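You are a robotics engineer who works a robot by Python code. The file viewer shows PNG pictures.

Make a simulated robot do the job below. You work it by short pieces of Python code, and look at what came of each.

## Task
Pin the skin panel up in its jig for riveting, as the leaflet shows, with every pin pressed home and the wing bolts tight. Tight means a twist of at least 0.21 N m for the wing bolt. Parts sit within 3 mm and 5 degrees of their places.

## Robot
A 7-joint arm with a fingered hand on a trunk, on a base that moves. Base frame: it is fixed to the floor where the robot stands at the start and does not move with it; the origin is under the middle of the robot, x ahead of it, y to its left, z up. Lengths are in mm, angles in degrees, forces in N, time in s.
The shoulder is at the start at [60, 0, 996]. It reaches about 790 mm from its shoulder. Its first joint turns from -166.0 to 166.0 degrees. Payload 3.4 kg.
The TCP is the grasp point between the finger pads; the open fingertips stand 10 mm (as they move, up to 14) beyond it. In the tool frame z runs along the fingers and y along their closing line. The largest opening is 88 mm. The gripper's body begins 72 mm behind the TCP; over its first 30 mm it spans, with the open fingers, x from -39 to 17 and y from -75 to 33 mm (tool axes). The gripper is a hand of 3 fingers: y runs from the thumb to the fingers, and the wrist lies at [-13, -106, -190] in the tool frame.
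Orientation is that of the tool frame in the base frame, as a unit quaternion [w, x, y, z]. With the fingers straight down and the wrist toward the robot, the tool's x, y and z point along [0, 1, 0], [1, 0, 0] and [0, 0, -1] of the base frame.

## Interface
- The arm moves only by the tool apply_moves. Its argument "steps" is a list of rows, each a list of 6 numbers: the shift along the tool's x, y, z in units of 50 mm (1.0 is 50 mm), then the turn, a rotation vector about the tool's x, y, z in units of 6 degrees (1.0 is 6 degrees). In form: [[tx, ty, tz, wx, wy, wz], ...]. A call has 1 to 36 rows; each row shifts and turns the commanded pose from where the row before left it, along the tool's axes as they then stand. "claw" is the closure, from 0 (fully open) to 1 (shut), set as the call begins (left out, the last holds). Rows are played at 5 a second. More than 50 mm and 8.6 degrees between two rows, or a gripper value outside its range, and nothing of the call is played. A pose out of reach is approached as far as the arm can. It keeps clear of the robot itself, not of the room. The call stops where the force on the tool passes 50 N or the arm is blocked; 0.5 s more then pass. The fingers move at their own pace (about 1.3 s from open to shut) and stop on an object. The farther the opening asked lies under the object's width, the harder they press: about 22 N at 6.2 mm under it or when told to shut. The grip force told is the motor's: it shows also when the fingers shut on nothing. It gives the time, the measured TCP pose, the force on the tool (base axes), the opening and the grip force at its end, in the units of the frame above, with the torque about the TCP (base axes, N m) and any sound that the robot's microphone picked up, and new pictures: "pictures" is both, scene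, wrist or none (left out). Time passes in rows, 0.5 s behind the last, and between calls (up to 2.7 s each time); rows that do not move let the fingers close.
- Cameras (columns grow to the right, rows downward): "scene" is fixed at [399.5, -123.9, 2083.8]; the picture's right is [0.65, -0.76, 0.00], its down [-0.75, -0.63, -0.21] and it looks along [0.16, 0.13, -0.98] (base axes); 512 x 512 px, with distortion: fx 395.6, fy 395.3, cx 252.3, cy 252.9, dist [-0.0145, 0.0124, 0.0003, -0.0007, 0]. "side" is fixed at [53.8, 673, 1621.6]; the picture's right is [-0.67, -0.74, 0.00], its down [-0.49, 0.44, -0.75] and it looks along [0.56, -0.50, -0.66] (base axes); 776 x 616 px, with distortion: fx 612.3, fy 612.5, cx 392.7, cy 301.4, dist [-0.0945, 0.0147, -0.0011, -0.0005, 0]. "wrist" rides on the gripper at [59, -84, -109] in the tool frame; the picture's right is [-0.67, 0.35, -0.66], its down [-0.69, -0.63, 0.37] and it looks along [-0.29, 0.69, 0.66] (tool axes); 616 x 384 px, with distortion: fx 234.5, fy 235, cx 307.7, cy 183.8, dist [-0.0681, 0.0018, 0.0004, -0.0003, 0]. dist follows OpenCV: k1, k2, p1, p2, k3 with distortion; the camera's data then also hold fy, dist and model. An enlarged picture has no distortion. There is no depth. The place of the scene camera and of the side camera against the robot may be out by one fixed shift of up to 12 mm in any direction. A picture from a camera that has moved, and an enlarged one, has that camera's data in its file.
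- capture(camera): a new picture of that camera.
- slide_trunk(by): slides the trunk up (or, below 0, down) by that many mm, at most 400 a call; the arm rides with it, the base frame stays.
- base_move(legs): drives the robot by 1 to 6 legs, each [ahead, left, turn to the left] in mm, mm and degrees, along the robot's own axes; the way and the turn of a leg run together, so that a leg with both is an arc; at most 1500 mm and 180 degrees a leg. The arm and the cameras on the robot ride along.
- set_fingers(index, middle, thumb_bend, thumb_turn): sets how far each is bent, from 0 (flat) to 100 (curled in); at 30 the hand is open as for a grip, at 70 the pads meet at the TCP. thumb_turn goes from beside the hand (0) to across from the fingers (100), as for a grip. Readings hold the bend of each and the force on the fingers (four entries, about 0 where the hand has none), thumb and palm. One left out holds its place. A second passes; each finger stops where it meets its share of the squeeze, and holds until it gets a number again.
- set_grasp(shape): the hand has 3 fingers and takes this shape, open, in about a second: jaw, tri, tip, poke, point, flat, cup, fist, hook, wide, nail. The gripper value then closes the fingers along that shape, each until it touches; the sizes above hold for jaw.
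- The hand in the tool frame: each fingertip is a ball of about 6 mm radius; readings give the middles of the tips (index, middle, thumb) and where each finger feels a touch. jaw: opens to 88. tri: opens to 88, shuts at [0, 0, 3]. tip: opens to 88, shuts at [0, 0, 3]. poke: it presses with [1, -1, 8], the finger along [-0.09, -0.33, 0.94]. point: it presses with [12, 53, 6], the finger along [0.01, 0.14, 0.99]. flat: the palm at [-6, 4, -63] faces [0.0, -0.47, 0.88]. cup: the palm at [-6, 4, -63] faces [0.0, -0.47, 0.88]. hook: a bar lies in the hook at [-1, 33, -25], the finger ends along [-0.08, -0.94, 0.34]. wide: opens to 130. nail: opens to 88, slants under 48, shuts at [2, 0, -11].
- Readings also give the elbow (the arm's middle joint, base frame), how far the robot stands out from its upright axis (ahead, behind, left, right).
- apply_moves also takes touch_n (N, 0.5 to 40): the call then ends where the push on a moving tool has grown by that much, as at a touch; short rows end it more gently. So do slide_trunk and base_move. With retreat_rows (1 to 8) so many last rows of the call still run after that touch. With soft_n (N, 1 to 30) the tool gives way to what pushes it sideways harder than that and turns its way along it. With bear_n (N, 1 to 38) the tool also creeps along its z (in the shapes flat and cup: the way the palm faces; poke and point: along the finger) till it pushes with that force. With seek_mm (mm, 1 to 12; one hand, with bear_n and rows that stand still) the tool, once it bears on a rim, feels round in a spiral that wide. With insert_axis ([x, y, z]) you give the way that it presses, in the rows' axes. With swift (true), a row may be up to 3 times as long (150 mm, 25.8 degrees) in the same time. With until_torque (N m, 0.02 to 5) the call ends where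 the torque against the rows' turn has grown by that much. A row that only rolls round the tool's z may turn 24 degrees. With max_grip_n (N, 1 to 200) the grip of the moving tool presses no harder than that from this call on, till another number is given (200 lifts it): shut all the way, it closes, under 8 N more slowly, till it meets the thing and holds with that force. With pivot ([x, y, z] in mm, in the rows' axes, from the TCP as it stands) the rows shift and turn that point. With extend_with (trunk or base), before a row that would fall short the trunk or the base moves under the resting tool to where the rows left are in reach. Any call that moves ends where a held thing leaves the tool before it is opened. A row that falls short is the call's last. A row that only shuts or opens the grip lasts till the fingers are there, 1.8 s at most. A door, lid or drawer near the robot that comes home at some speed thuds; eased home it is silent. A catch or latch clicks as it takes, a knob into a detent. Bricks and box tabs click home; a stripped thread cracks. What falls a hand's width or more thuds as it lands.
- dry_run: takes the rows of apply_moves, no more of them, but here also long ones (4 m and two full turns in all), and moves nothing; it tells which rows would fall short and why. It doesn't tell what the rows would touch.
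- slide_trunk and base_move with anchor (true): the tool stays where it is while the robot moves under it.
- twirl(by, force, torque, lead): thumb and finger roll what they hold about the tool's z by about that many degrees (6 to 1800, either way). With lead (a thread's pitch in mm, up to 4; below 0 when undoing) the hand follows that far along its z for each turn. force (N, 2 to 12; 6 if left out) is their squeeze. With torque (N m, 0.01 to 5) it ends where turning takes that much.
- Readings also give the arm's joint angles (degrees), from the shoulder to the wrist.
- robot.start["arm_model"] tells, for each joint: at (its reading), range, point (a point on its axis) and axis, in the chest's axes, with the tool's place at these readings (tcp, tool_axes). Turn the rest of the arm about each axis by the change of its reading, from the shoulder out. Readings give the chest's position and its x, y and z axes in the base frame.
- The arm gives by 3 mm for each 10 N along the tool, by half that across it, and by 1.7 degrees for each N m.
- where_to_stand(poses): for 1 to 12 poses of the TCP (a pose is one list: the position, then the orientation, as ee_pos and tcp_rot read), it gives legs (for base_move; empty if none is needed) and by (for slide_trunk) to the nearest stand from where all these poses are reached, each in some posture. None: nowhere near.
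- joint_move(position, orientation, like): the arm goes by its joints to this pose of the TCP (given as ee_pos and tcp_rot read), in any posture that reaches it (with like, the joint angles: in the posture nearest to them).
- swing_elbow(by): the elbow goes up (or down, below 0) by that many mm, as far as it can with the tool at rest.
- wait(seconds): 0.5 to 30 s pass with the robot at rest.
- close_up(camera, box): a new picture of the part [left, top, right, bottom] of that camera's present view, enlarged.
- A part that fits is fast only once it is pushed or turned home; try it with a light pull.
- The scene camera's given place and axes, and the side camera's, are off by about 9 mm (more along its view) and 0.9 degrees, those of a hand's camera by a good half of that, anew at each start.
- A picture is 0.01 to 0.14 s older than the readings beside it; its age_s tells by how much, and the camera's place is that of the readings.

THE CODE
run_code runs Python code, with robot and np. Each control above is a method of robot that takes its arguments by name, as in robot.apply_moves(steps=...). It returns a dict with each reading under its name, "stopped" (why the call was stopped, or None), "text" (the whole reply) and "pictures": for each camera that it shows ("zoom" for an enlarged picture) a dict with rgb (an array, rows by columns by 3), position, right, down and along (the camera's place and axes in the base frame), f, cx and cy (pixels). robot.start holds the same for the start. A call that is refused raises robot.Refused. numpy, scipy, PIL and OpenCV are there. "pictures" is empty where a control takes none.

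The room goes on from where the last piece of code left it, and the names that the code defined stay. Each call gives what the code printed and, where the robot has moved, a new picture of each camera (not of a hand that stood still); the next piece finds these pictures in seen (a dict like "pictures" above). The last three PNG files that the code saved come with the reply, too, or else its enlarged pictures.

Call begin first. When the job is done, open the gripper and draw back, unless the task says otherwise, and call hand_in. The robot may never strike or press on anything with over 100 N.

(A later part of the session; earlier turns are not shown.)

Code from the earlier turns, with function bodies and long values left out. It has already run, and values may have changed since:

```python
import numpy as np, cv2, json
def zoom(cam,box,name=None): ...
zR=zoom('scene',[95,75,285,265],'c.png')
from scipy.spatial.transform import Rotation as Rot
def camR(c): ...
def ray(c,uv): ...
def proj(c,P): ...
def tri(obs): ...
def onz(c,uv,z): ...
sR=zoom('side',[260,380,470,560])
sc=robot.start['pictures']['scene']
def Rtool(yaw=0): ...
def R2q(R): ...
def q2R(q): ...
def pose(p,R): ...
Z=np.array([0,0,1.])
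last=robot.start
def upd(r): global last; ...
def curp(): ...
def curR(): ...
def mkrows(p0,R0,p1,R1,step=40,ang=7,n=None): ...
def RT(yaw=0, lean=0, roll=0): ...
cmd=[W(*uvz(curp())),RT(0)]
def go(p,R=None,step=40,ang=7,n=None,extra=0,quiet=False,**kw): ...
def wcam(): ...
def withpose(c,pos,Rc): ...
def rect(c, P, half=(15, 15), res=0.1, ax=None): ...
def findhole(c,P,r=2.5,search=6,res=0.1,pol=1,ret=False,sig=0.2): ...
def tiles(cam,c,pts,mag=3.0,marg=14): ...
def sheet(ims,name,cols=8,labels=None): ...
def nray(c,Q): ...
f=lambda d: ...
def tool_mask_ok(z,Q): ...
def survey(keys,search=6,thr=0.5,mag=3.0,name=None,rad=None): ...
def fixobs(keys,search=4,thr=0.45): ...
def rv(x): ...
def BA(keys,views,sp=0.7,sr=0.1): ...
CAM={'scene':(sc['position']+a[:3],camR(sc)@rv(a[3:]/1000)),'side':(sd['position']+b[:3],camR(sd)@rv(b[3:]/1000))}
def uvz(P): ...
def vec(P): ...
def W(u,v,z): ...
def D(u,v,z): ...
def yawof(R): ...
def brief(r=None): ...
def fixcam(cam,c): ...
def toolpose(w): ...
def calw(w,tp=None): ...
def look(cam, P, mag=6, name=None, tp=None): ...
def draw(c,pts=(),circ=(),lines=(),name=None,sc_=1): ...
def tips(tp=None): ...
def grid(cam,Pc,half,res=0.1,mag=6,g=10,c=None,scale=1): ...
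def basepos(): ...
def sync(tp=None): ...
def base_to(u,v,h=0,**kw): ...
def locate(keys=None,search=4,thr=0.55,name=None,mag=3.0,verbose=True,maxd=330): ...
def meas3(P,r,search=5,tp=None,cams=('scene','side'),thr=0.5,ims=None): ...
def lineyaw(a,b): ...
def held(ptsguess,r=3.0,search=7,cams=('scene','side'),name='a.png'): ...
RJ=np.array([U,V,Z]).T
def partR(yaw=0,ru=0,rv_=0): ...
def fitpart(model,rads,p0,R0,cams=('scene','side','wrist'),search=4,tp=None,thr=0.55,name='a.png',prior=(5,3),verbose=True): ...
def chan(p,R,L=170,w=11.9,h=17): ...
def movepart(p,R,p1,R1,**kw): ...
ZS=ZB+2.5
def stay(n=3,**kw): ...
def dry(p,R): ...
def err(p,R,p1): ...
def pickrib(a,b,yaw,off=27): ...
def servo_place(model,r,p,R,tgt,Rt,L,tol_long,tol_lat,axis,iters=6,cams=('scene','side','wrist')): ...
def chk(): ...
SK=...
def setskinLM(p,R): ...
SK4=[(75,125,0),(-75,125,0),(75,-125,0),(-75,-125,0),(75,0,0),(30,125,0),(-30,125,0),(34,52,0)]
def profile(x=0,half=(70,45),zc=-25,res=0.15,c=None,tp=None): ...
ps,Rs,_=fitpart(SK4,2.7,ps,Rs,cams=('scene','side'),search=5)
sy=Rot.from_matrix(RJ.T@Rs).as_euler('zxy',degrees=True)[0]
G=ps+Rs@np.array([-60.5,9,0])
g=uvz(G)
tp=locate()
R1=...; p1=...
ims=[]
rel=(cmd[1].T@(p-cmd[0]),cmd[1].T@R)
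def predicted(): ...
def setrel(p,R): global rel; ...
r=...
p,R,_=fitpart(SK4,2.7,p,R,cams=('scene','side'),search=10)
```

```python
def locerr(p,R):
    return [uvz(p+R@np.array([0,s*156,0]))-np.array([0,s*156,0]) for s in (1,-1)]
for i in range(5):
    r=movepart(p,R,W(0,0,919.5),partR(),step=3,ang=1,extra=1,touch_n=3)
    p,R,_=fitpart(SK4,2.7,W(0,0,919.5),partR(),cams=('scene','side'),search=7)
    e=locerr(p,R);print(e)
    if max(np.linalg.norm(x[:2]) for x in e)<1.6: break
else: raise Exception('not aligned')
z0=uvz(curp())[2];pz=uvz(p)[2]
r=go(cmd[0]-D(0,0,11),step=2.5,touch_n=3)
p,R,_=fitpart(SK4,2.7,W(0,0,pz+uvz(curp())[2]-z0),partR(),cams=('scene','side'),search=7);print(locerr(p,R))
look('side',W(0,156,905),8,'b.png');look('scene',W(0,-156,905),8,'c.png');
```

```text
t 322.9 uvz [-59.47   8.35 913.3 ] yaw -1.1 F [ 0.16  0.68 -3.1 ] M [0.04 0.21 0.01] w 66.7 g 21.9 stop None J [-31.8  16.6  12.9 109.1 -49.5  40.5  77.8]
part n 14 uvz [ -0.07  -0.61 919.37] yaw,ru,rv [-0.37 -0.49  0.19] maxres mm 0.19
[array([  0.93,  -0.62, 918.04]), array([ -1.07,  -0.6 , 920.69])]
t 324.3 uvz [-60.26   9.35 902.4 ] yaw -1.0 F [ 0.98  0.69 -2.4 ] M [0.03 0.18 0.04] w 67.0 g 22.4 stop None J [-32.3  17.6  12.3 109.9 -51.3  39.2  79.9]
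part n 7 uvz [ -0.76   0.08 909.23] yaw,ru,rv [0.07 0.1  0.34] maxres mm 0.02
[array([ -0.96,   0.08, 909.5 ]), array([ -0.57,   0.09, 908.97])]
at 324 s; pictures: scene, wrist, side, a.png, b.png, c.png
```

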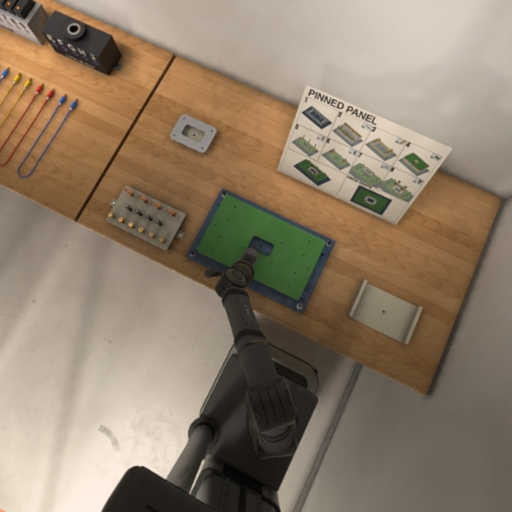

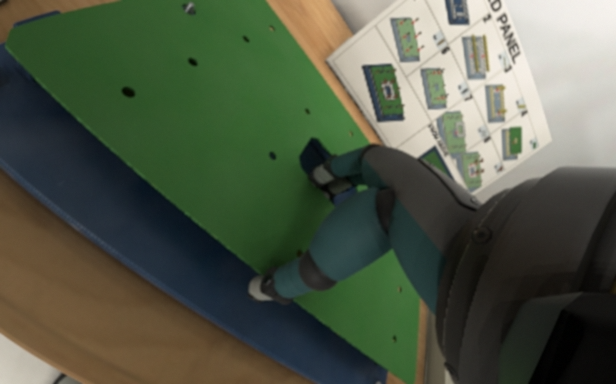

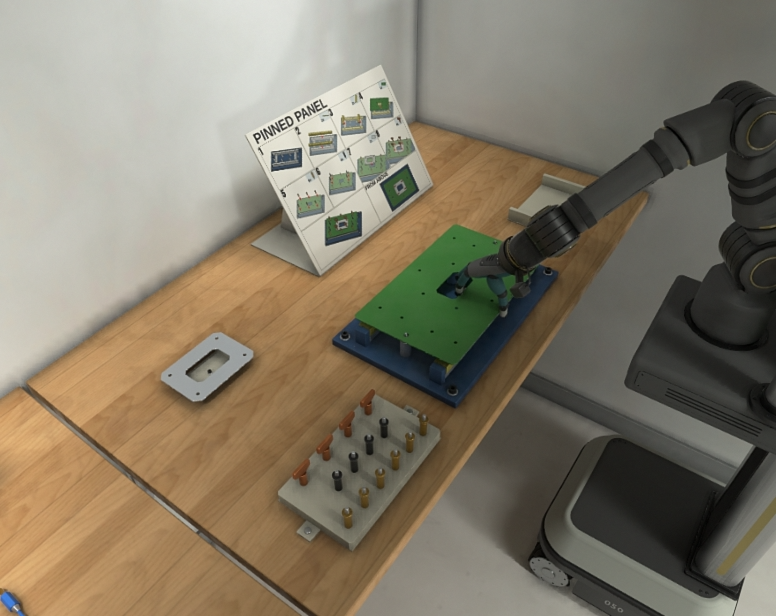

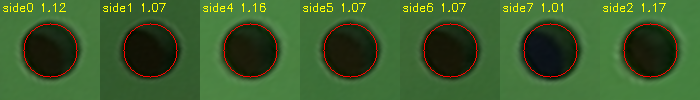

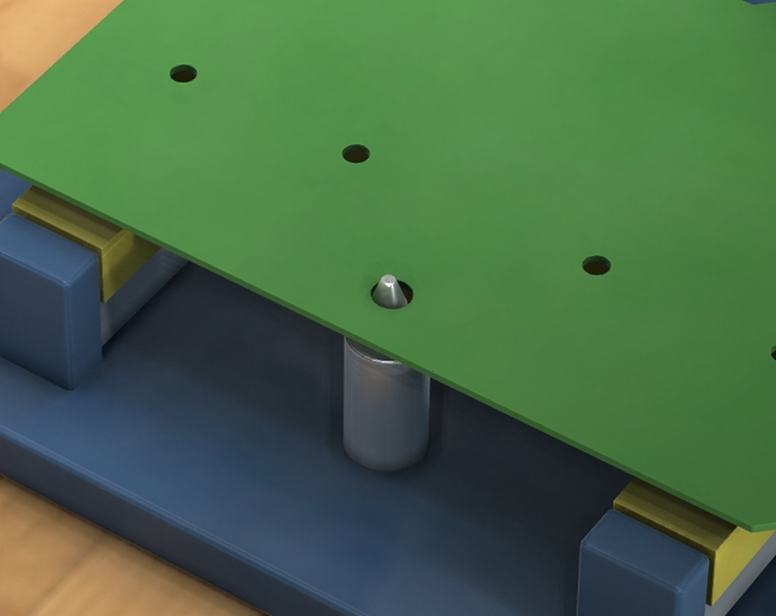

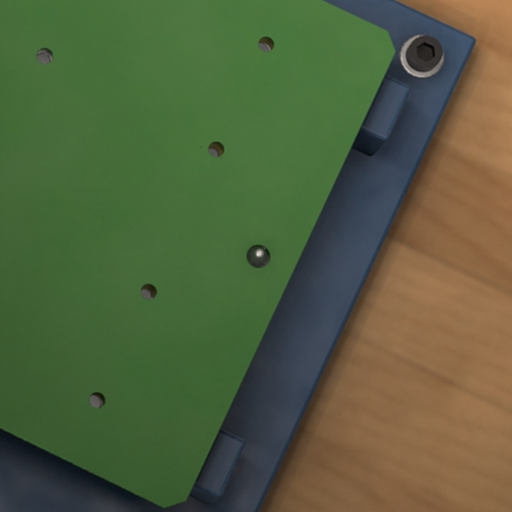

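```python
r=go(cmd[0]+D(0.8,0,-11),step=1.2,touch_n=5)
p,R,_=fitpart(SK4,2.7,W(0,0,ZS+2),partR(),cams=('side',),search=5)
stay(6,claw=0.29)
go(cmd[0]+D(0,0,30),step=5)
go(W(-150,-100,1050),RT(0))
ps,Rs,_=fitpart(SK,2.7,W(0,0,ZS+2),partR(),cams=('scene','side'),search=2)
look('side',W(0,0,900),3,'b.png');look('scene',W(0,0,900),3.3,'c.png');
```

```text
t 326.6 uvz [-59.65   7.98 892.2 ] yaw -1.0 F [-1.15 -0.96  0.1 ] M [0.05 0.11 0.05] w 66.6 g 22.1 stop None J [-32.9  18.9  11.7 110.2 -53.1  38.2  81.9]
part n 7 uvz [ -0.24   0.44 900.54] yaw,ru,rv [-0.05 -0.02 -0.06] maxres mm 0.04
t 328.7 uvz [-59.18   9.1  892.6 ] yaw -1.1 F [0.09 0.39 0.3 ] M [ 0.   -0.04  0.  ] w 93.1 g 0.2 stop None J [-33.   19.1  11.6 110.2 -53.4  38.1  82.3]
t 330.7 uvz [-59.78   8.32 921.  ] yaw -1.1 F [-0.03 -1.02 -0.4 ] M [0.04 0.02 0.01] w 93.1 g 0.1 stop None J [-31.6  15.6  13.1 108.7 -48.4  41.3  76.2]
t 332.4 uvz [-150.83 -102.1  1051.6 ] yaw 0.0 F [ 0.28 -0.58 -0.2 ] M [ 0.01 -0.02  0.02] w 93.1 g 0.1 stop None J [-28.5 -26.5   6.2 127.  -22.4  50.   44.6]
part n 15 uvz [  0.12  -0.35 899.91] yaw,ru,rv [-0.05 -0.09  0.05] maxres mm 0.17
at 332 s; pictures: scene, wrist, side, a.png, b.png, c.png
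```

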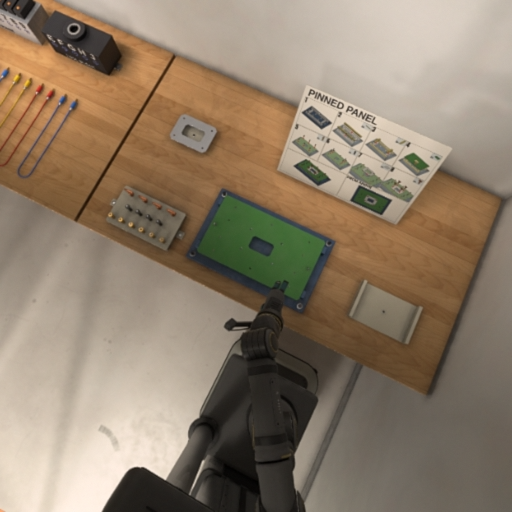

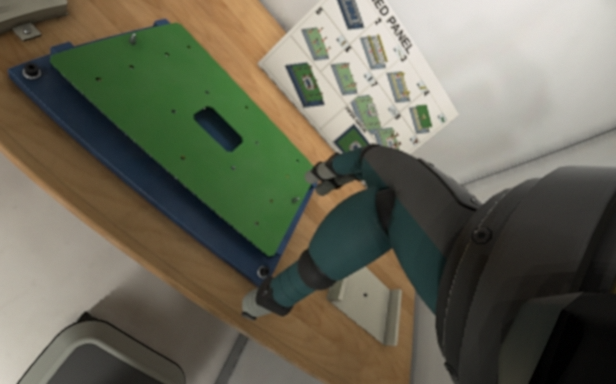

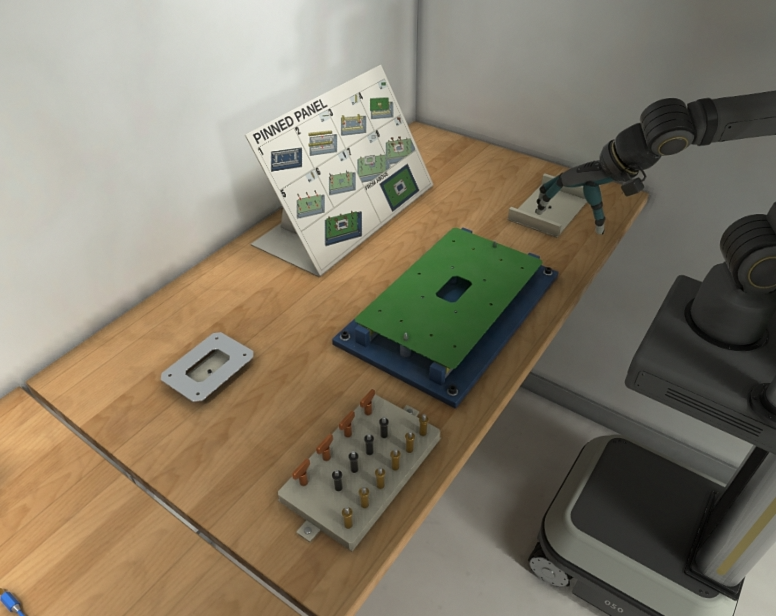

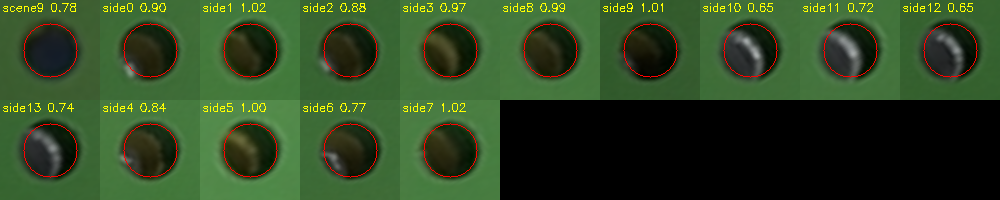

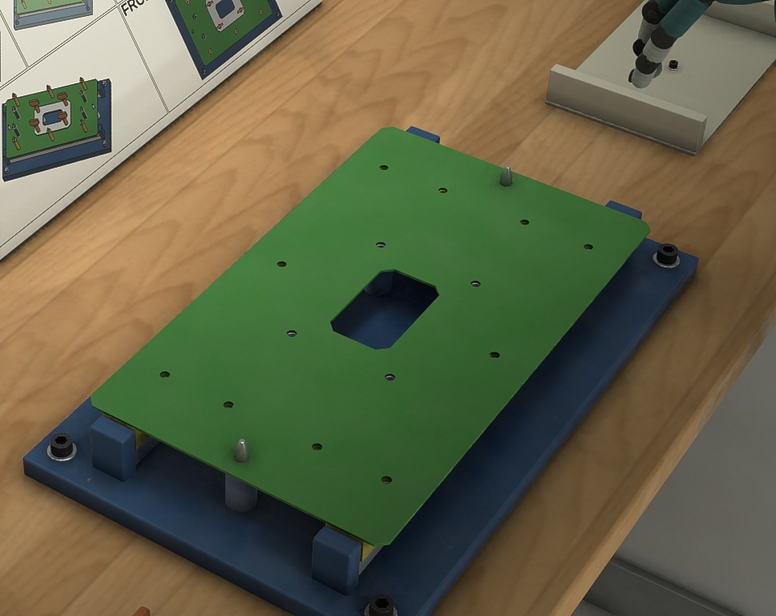

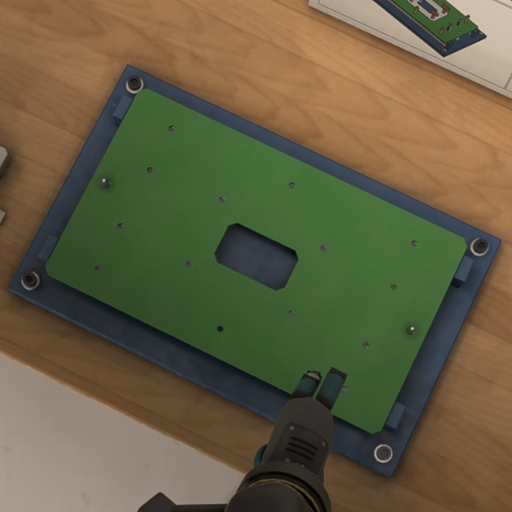

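```python
scc=fixcam('scene',sc)
zr=look('scene',W(-70,370,895),5,'a.png')
zs=look('side',W(-70,370,885),3.8,'b.png')
look('side',W(-110,440,890),10,'c.png')
b0=tri([(withpose(zR,*CAM['scene']),(42,375)),(withpose(sR,*CAM['side']),(328,434))]);b5=tri([(withpose(zR,*CAM['scene']),(179,443)),(withpose(sR,*CAM['side']),(586,119))])
print(uvz(b0[0]),b0[1],uvz(b5[0]),b5[1])
```

```text
[-114.27  457.91  906.99] [0.71, 0.71] [-115.26  278.45  909.71] [0.78, 0.78]
at 332 s; pictures: a.png, b.png, c.png
```

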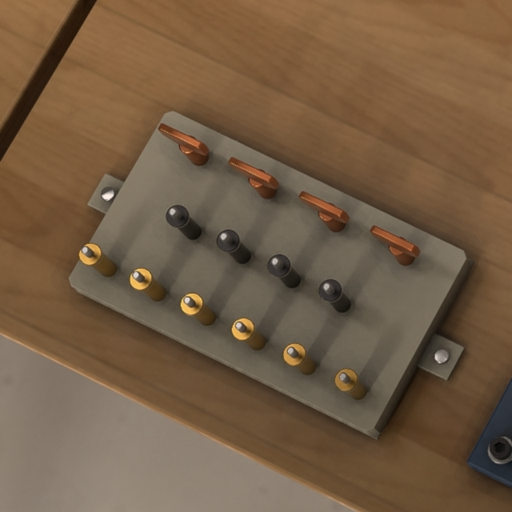

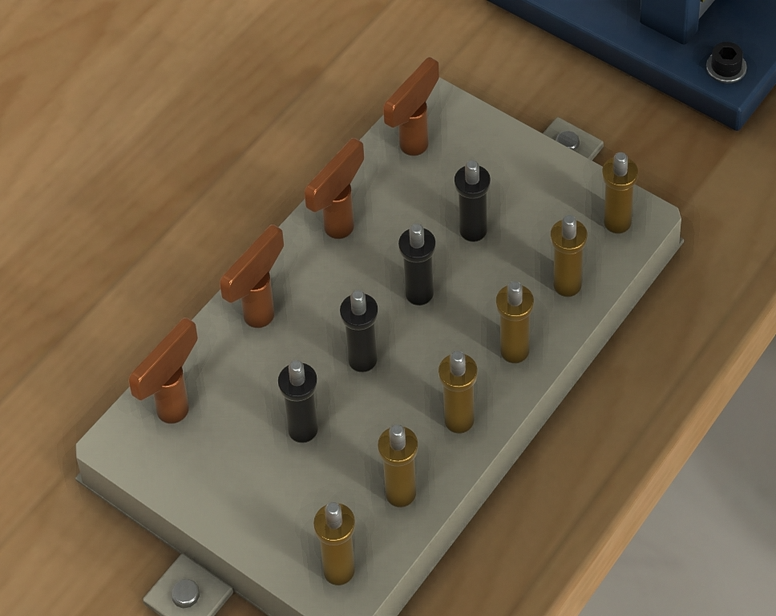

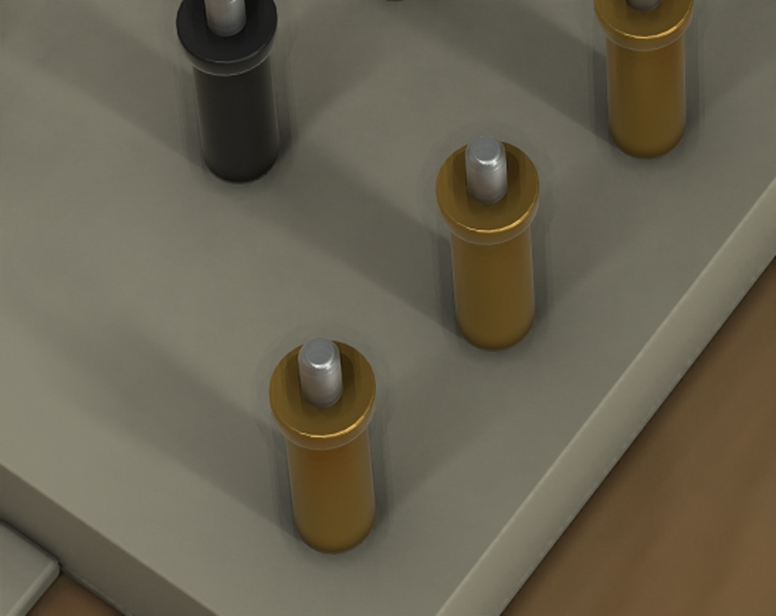

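```python
br_s=[(86,254),(137,279),(188,304),(240,328),(292,353),(344,378)]
br_d=[(333,508),(397,430),(458,357),(515,287),(569,221),(621,157)]
bl_s=[(173,214),(225,239),(276,264),(328,289)]
bl_d=[(296,366),(358,295),(417,229),(472,164)]
wg_s=[(183,138),(253,171),(324,205),(394,240)]
wg_d=[(163,350),(252,255),(335,168),(411,85)]
for n,A,B in (('br',br_s,br_d),('bl',bl_s,bl_d),('wg',wg_s,wg_d)):
    for a_,b_ in zip(A,B):
        P,e=tri([(zr,a_),(zs,b_)]);print(n,uvz(P),e)
def circ(P,r,R=None,n=40):
    R=RJ if R is None else R
    return [P+R@np.array([r*np.cos(a),r*np.sin(a),0]) for a in np.linspace(0,2*np.pi,n)]
def vplane(c,P,half=(15,30),res=0.08,g=5):
    # upright view through P, square to the camera
    d=P-c['position'];d[2]=0;d/=np.linalg.norm(d);rt=np.cross(d,Z)
    im,ok,back=rect(c,P,half,res,ax=(rt,-Z));im=np.ascontiguousarray(im);H,Wd=im.shape[:2];ov=im.copy()
    for x in np.arange(-50,51,g):
        X=int(round(Wd//2+x/res));cv2.line(ov,(X,0),(X,H),(255,0,0),1);cv2.putText(im,'%g'%x,(X+2,10),0,0.35,(255,255,0),1)
    for z_ in np.arange(850,1100,g):
        Y=int(round(H//2-(z_-P[2])/res));cv2.line(ov,(0,Y),(Wd,Y),(255,0,0),1);cv2.putText(im,'%g'%z_,(0,Y-2),0,0.35,(255,255,0),1)
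    return cv2.addWeighted(im,0.75,ov,0.25,0)
ims=[]
for a_,b_ in ((br_s[0],br_d[0]),(bl_s[0],bl_d[0]),(wg_s[0],wg_d[0])):
    P,e=tri([(zr,a_),(zs,b_)]);P[2]=888
    ims.append(vplane(look('side',P,8),P,(18,32)))
sheet(ims,'a.png',3)
```

```text
br [-115.76  459.02  909.75] [1.23, 1.23]
br [-115.76  422.99  909.81] [1.21, 1.21]
br [-115.9   387.11  909.81] [1.04, 1.04]
br [-115.41  351.12  909.82] [0.67, 0.67]
br [-115.21  315.15  909.7 ] [0.57, 0.57]
br [-115.17  279.07  910.44] [0.4, 0.4]
bl [-70.54 423.47 910.37] [0.75, 0.75]
bl [-70.31 387.01 910.09] [0.77, 0.77]
bl [-70.51 351.12 910.1 ] [0.66, 0.66]
bl [-70.24 314.81 910.6 ] [0.83, 0.83]
wg [-24.74 443.98 906.48] [0.36, 0.36]
wg [-24.65 394.11 906.82] [0.05, 0.05]
wg [-24.61 344.15 906.18] [0.18, 0.18]
wg [-25.01 294.55 907.  ] [0.28, 0.28]
at 332 s; pictures: a.png
```

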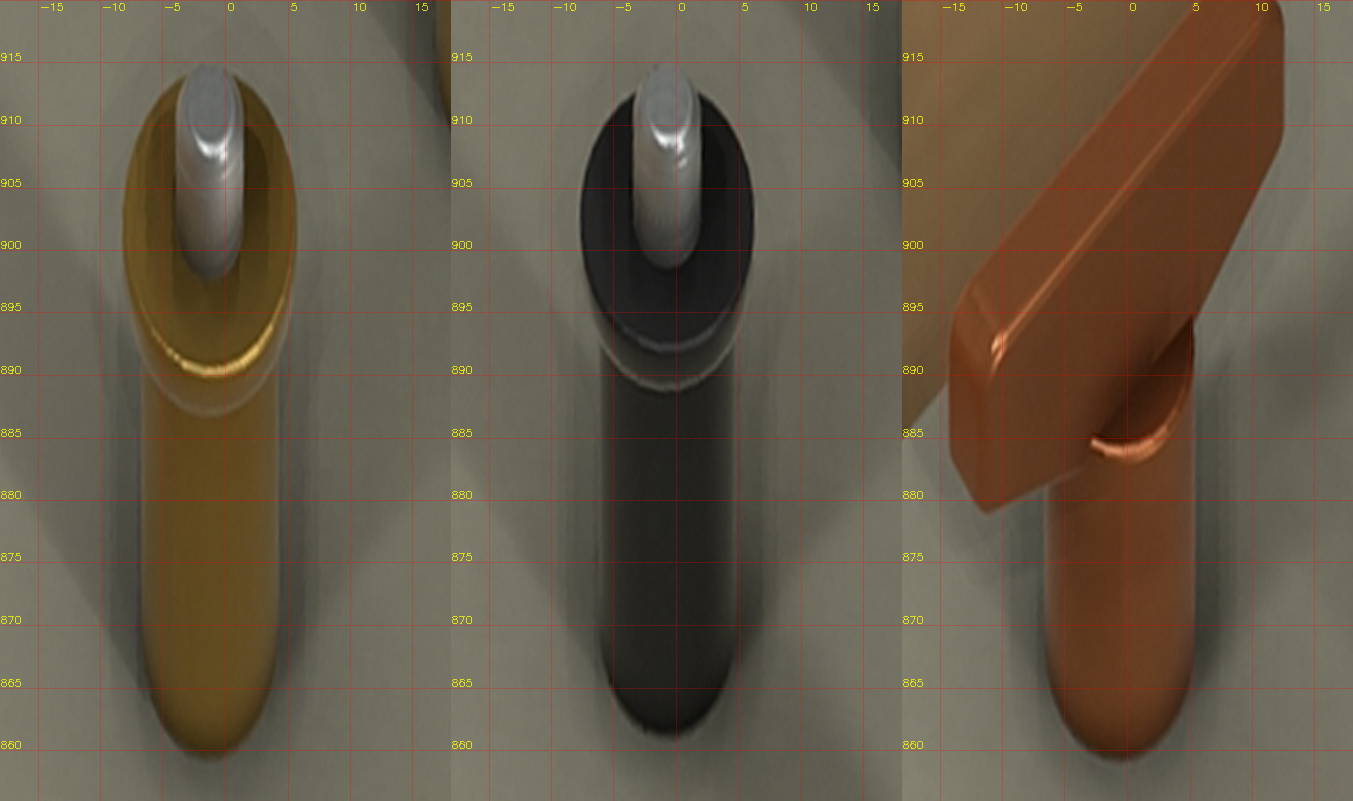

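```python
ZK=899.85
setskinLM(W(0.05,-0.15,ZK),partR())
go(W(-20,0,1100),RT(20,0,25),extra=2)
upd(robot.set_grasp(shape='tri'))
ims=[];ims2=[]
for cl in (0.73,0.87):
    stay(7,claw=cl);print(last['fingertips'],last['bend'],last['grip_width']);ims.append(profile(half=(55,40),zc=-22))
    ims2.append(look('wrist',curp(),4)['rgb'])
upd(robot.set_grasp(shape='jaw'))
for cl in (0.73,0.87):
    stay(7,claw=cl);print(last['fingertips'],last['bend'],last['grip_width']);ims.append(profile(half=(55,40),zc=-22))
    ims2.append(look('wrist',curp(),4)['rgb'])
sheet(ims,'a.png',2);sheet(ims2,'b.png',2)
```

```text
t 334.0 uvz [ -19.53   -2.67 1102.8 ] yaw 20.2 F [-0.46 -0.2   0.2 ] M [ 0.03  0.03 -0.02] w 93.1 g 0.1 stop None J [-35.3   5.9 -16.7  91.2  30.8  47.8  -6.2]
t 337.6 uvz [ -19.43   -2.7  1102.7 ] yaw 20.0 F [ 0.14  0.58 -0.4 ] M [-0.01 -0.01 -0.02] w 23.2 g 0.0 stop None J [-35.3   5.8 -16.6  91.4  30.9  47.7  -6.3]
[[7.1, 17.1, 2.8], [-7.1, 16.8, 2.9], [-0.6, -18.2, 3.1]] [59.0, 60.0, 60.0, 100.0] 23.2
t 339.6 uvz [ -19.53   -2.67 1102.7 ] yaw 20.0 F [0.23 0.97 0.5 ] M [ 0.02  0.01 -0.03] w 11.1 g 0.0 stop None J [-35.3   5.8 -16.6  91.4  30.9  47.7  -6.3]
[[6.8, 11.9, 2.9], [-7.0, 11.8, 3.5], [-0.3, -12.4, 2.7]] [65.0, 65.0, 66.0, 100.0] 11.1
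t 343.1 uvz [ -19.53   -2.67 1102.7 ] yaw 20.0 F [ 0.7  -0.06  0.4 ] M [0.02 0.01 0.  ] w 23.5 g 0.0 stop None J [-35.3   5.8 -16.6  91.4  30.9  47.7  -6.3]
[[5.5, 18.2, 2.7], [-8.9, 16.5, 3.2], [0.6, -17.8, 1.8]] [60.0, 60.0, 60.0, 100.0] 23.5
t 345.1 uvz [ -19.53   -2.67 1102.7 ] yaw 20.0 F [-0.41 -0.01  0.5 ] M [-0.01  0.    0.03] w 11.3 g 0.0 stop None J [-35.3   5.8 -16.6  91.4  30.9  47.7  -6.3]
[[4.9, 12.5, 2.4], [-8.6, 11.7, 2.7], [0.2, -11.9, 2.4]] [64.0, 64.0, 65.0, 100.0] 11.3
at 345 s; pictures: scene, wrist, side, a.png, b.png
```

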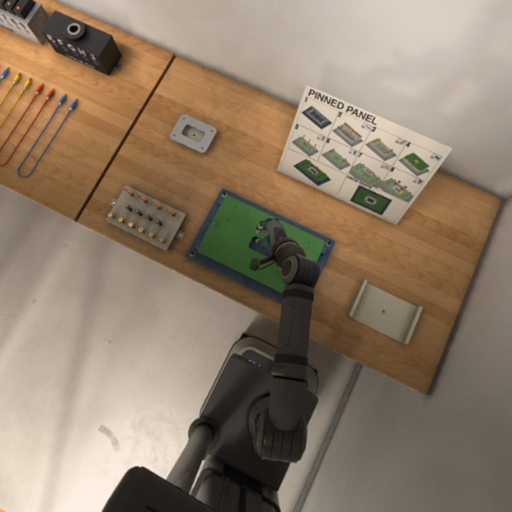

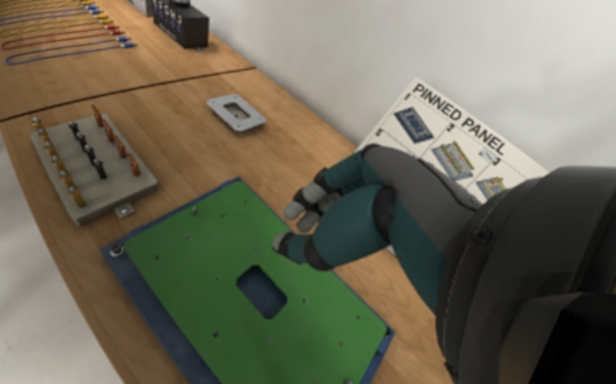

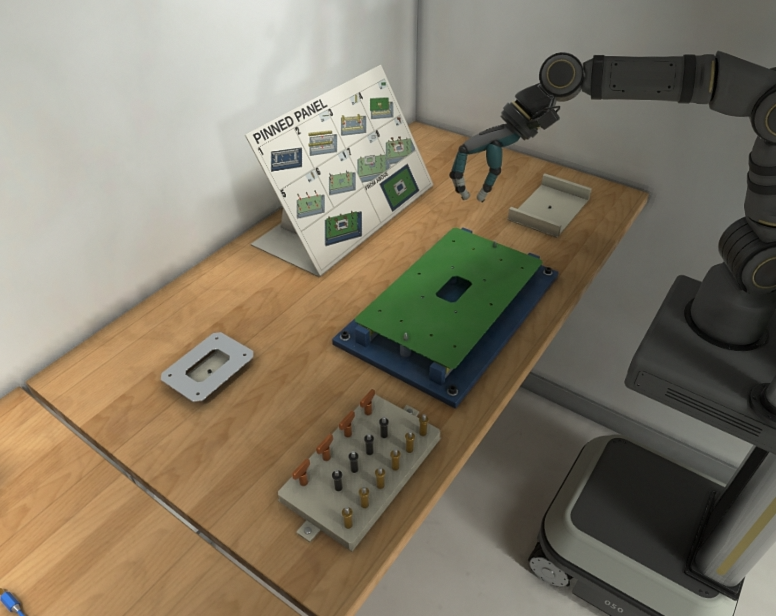

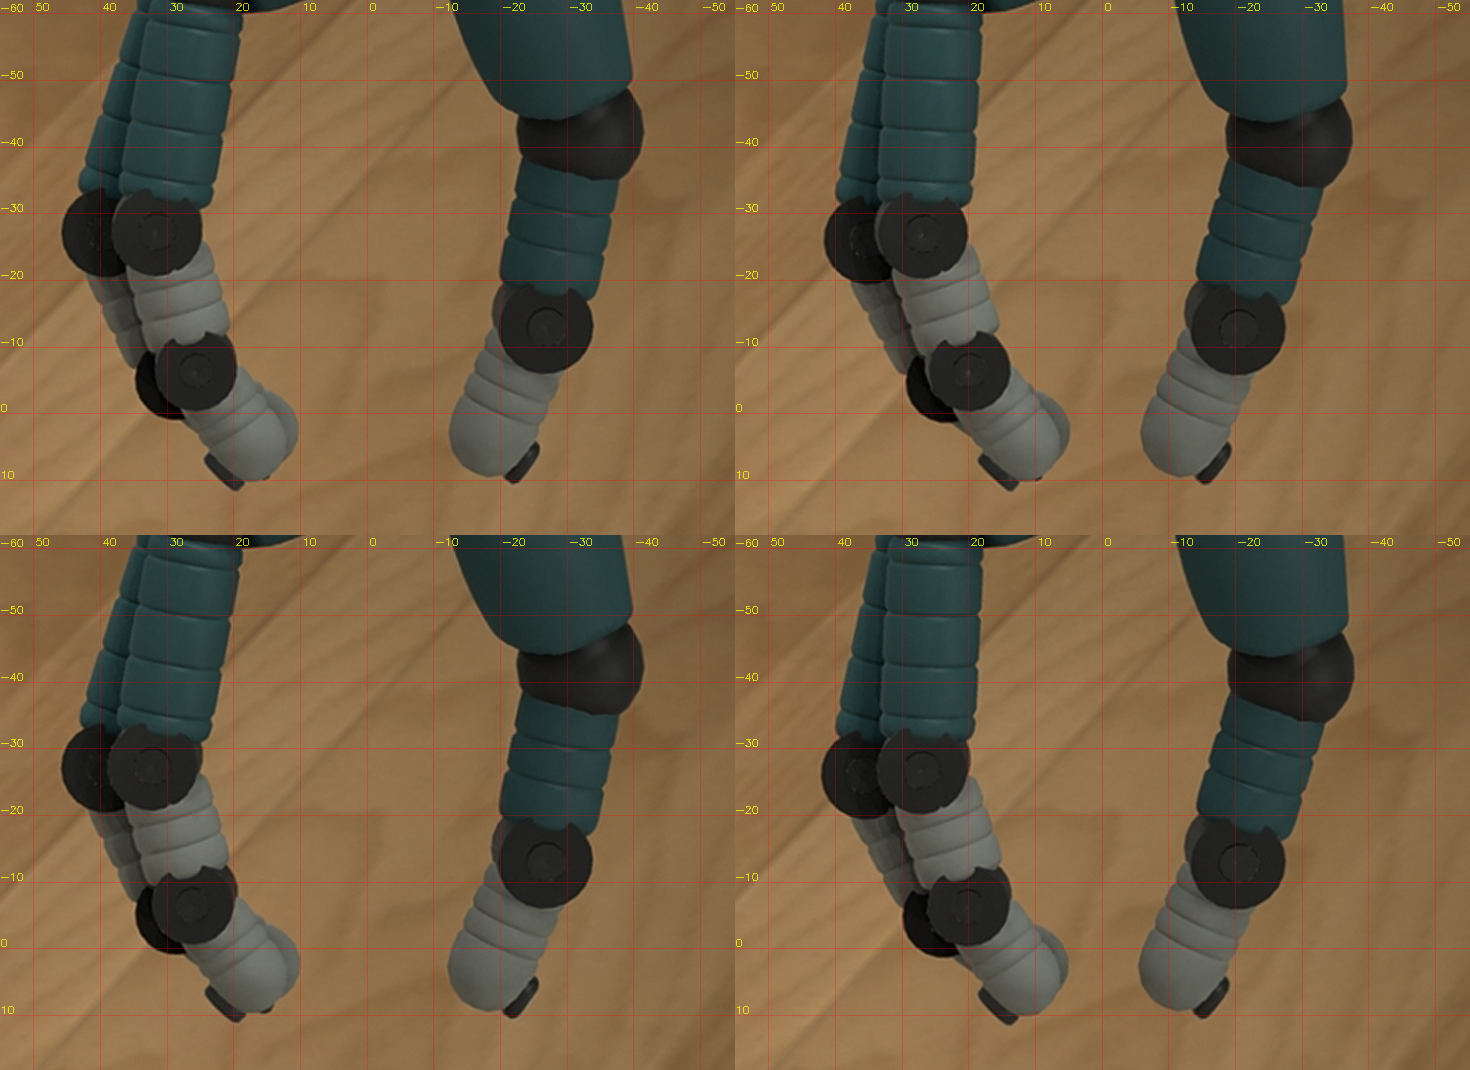

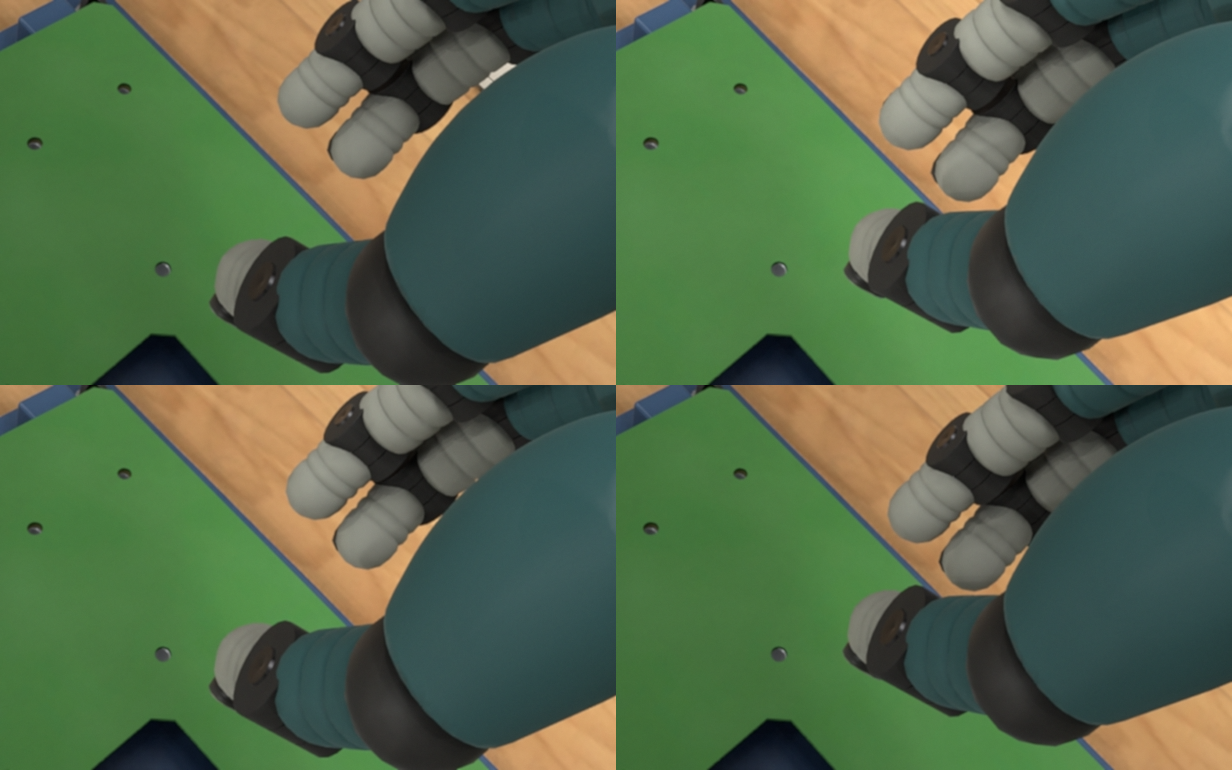

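```python
upd(robot.set_grasp(shape='tri'))
go(W(-60,0,1080),RT(0),claw=0.77)
base_to(-535,50)
upd(robot.slide_trunk(by=-80));sync();brief();print(uvz(last['elbow']))
BR=[W(-115,460-36*i,870) for i in range(6)];BL=[W(-70,424-36*i,870) for i in range(4)];WG=[W(-25,445-50*i,870) for i in range(4)]
def pinlines(P,R=None):
    R=RJ if R is None else R
    up=R[:,2]
    return [circ(P+up*32,7,R),circ(P+up*41,2.3,R),circ(P,5.5,R)]
g=uvz(BR[5])
go(W(g[0]-1.2,g[1],960),RT(0))
go(W(g[0]-1.2,g[1],928),RT(0),step=10,extra=3)
tp=toolpose(wcam());print(uvz(tp[0]))
L=sum([pinlines(P) for P in BR+BL],[])
z=look('wrist',BR[4]+25*Z,2.5,tp=tp);draw(z,lines=L,name='a.png',sc_=1.6)
z=look('side',BR[4]+35*Z,6);draw(z,lines=L,circ=[(t,6) for t in tips(tp)],name='b.png')
z=look('scene',BR[2]+35*Z,7);draw(z,lines=L,name='c.png',sc_=1.6);
```

```text
t 347.7 uvz [ -58.14   -1.31 1081.9 ] yaw 0.0 F [-0.13 -1.   -0.2 ] M [ 0.01 -0.01  0.02] w 21.8 g 0.0 stop None J [-50.4   3.1  -9.9  93.9 -26.7  56.4  50. ]
base [-533.7   49.5   -0.2] None
t 351.6 uvz [ -93.25  299.78 1001.3 ] yaw 0.2 F [ 0.52 -0.43 -0.4 ] M [ 0.04  0.02 -0.03] w 21.0 g 0.1 stop None J [-50.4   3.1  -9.9  93.7 -26.6  56.5  49.8]
[-438.64   84.32 1194.5 ]
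t 352.5 uvz [-116.59  279.99  960.5 ] yaw 0.2 F [-0.15  0.24 -0.9 ] M [0.   0.02 0.02] w 21.0 g 0.1 stop None J [-50.5  -2.6  -9.1 107.9 -31.8  49.6  56.3]
t 354.0 uvz [-117.94  279.9   927.6 ] yaw 0.2 F [-0.58  0.14  0.8 ] M [ 0.03  0.   -0.01] w 21.0 g 0.0 stop None J [-50.   -1.4  -8.8 112.6 -34.5  44.7  60.4]
[-117.19  279.71  928.14]
at 354 s; pictures: scene, wrist, side, a.png, b.png, c.png
```

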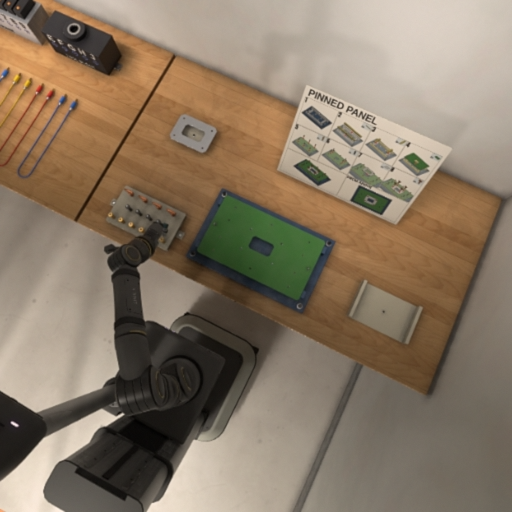

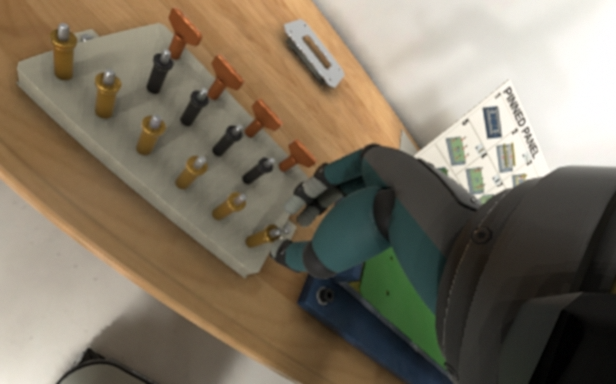

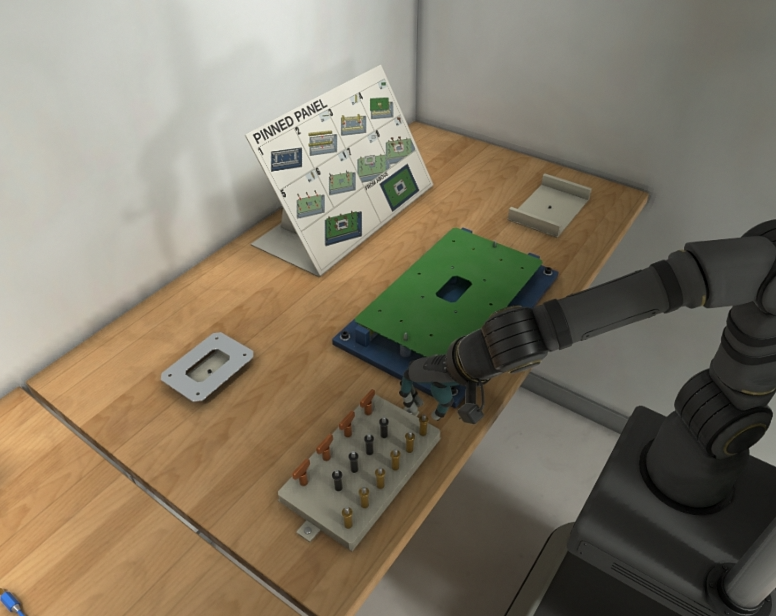

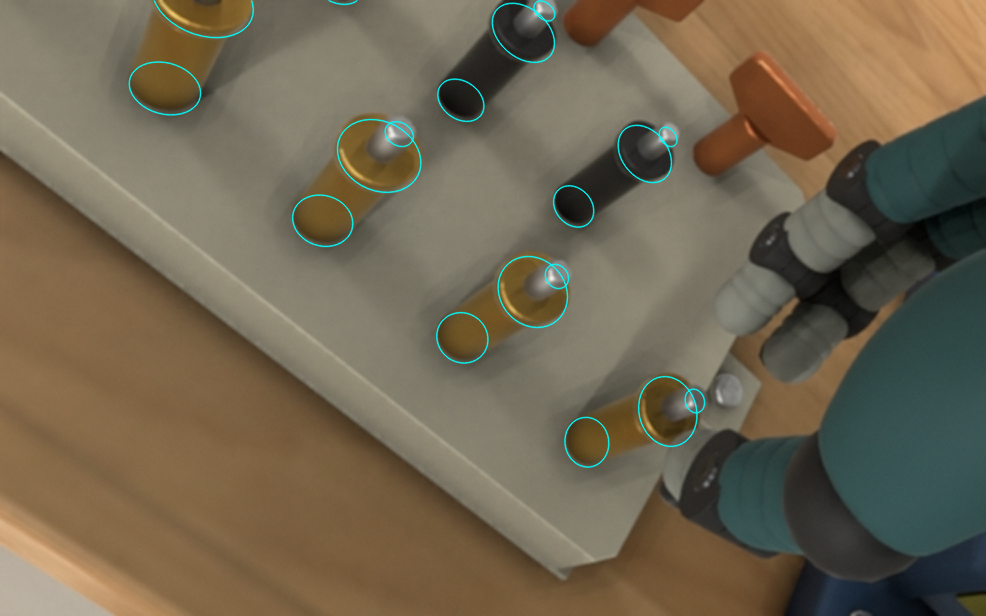

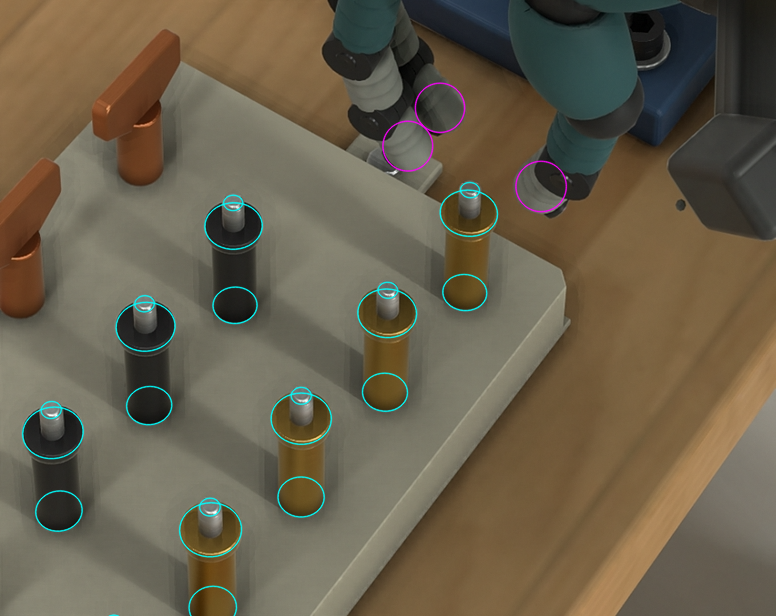

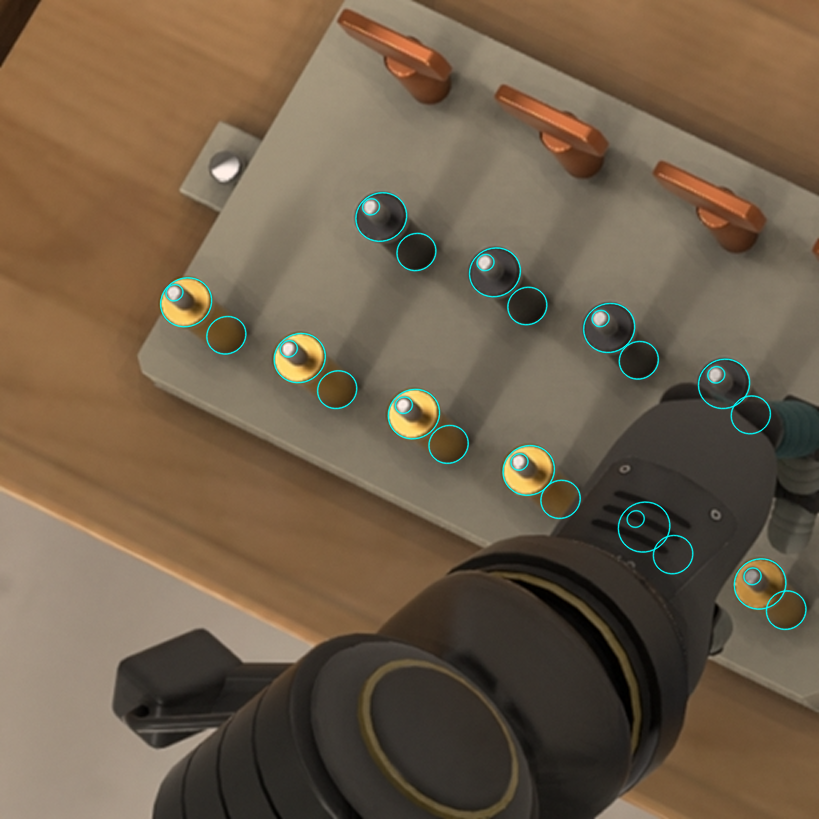

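```python
def pickpin(P,zg=892,claw=0.96,lift=32):
    g=uvz(P)
    go(W(g[0]-1.2,g[1],928),RT(0),step=12,extra=2,quiet=True)
    tp=sync()
    go(W(g[0]-1.2,g[1],922),RT(0),step=3,extra=1,quiet=True)
    r=go(W(g[0]-1.2,g[1],zg),RT(0),step=4,touch_n=3)
    if r['stopped']: raise Exception('touch on the way down')
    stay(6,claw=claw);print(last['fingertips'],last['finger forces'])
    r=go(cmd[0]+D(0,0,lift),step=3,touch_n=10)
    if r['stopped']: raise Exception('stuck')
pickpin(BR[5])
stay(3)
tp=toolpose(wcam())
zw=look('wrist',tp[0]-12*Z,5,'a.png',tp=tp);zd=look('side',tp[0]-12*Z,10,'b.png')
```

```text
t 358.1 uvz [-115.57  281.71  890.8 ] yaw 0.0 F [-0.8   0.09  0.1 ] M [-0.01  0.02  0.03] w 21.0 g 0.0 stop None J [-49.5   1.5  -8.7 116.4 -37.6  38.8  65.5]
t 360.1 uvz [-115.35  281.76  890.8 ] yaw 0.0 F [ 0.22 -0.36  0.  ] M [ 0.   -0.04  0.01] w 6.0 g 7.5 stop None J [-49.5   1.5  -8.7 116.4 -37.7  38.8  65.5]
[[7.2, 5.9, 3.0], [-6.9, 6.8, 3.6], [0.0, -9.3, 1.3]] [2.9, 3.7, 0.0, 0.1, 5.5, 0.0]
t 362.8 uvz [-115.42  280.13  922.8 ] yaw 0.0 F [ 0.13 -0.34 -0.8 ] M [-0.01  0.    0.  ] w 6.0 g 8.5 stop None J [-49.2  -0.9  -8.4 112.9 -34.2  43.6  60.5]
t 363.4 uvz [-115.4   280.23  922.9 ] yaw 0.0 F [-0.54  0.33  0.3 ] M [-0.02  0.    0.02] w 6.0 g 8.0 stop None J [-49.2  -0.9  -8.4 112.8 -34.1  43.6  60.5]
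at 363 s; pictures: scene, wrist, side, a.png, b.png
```

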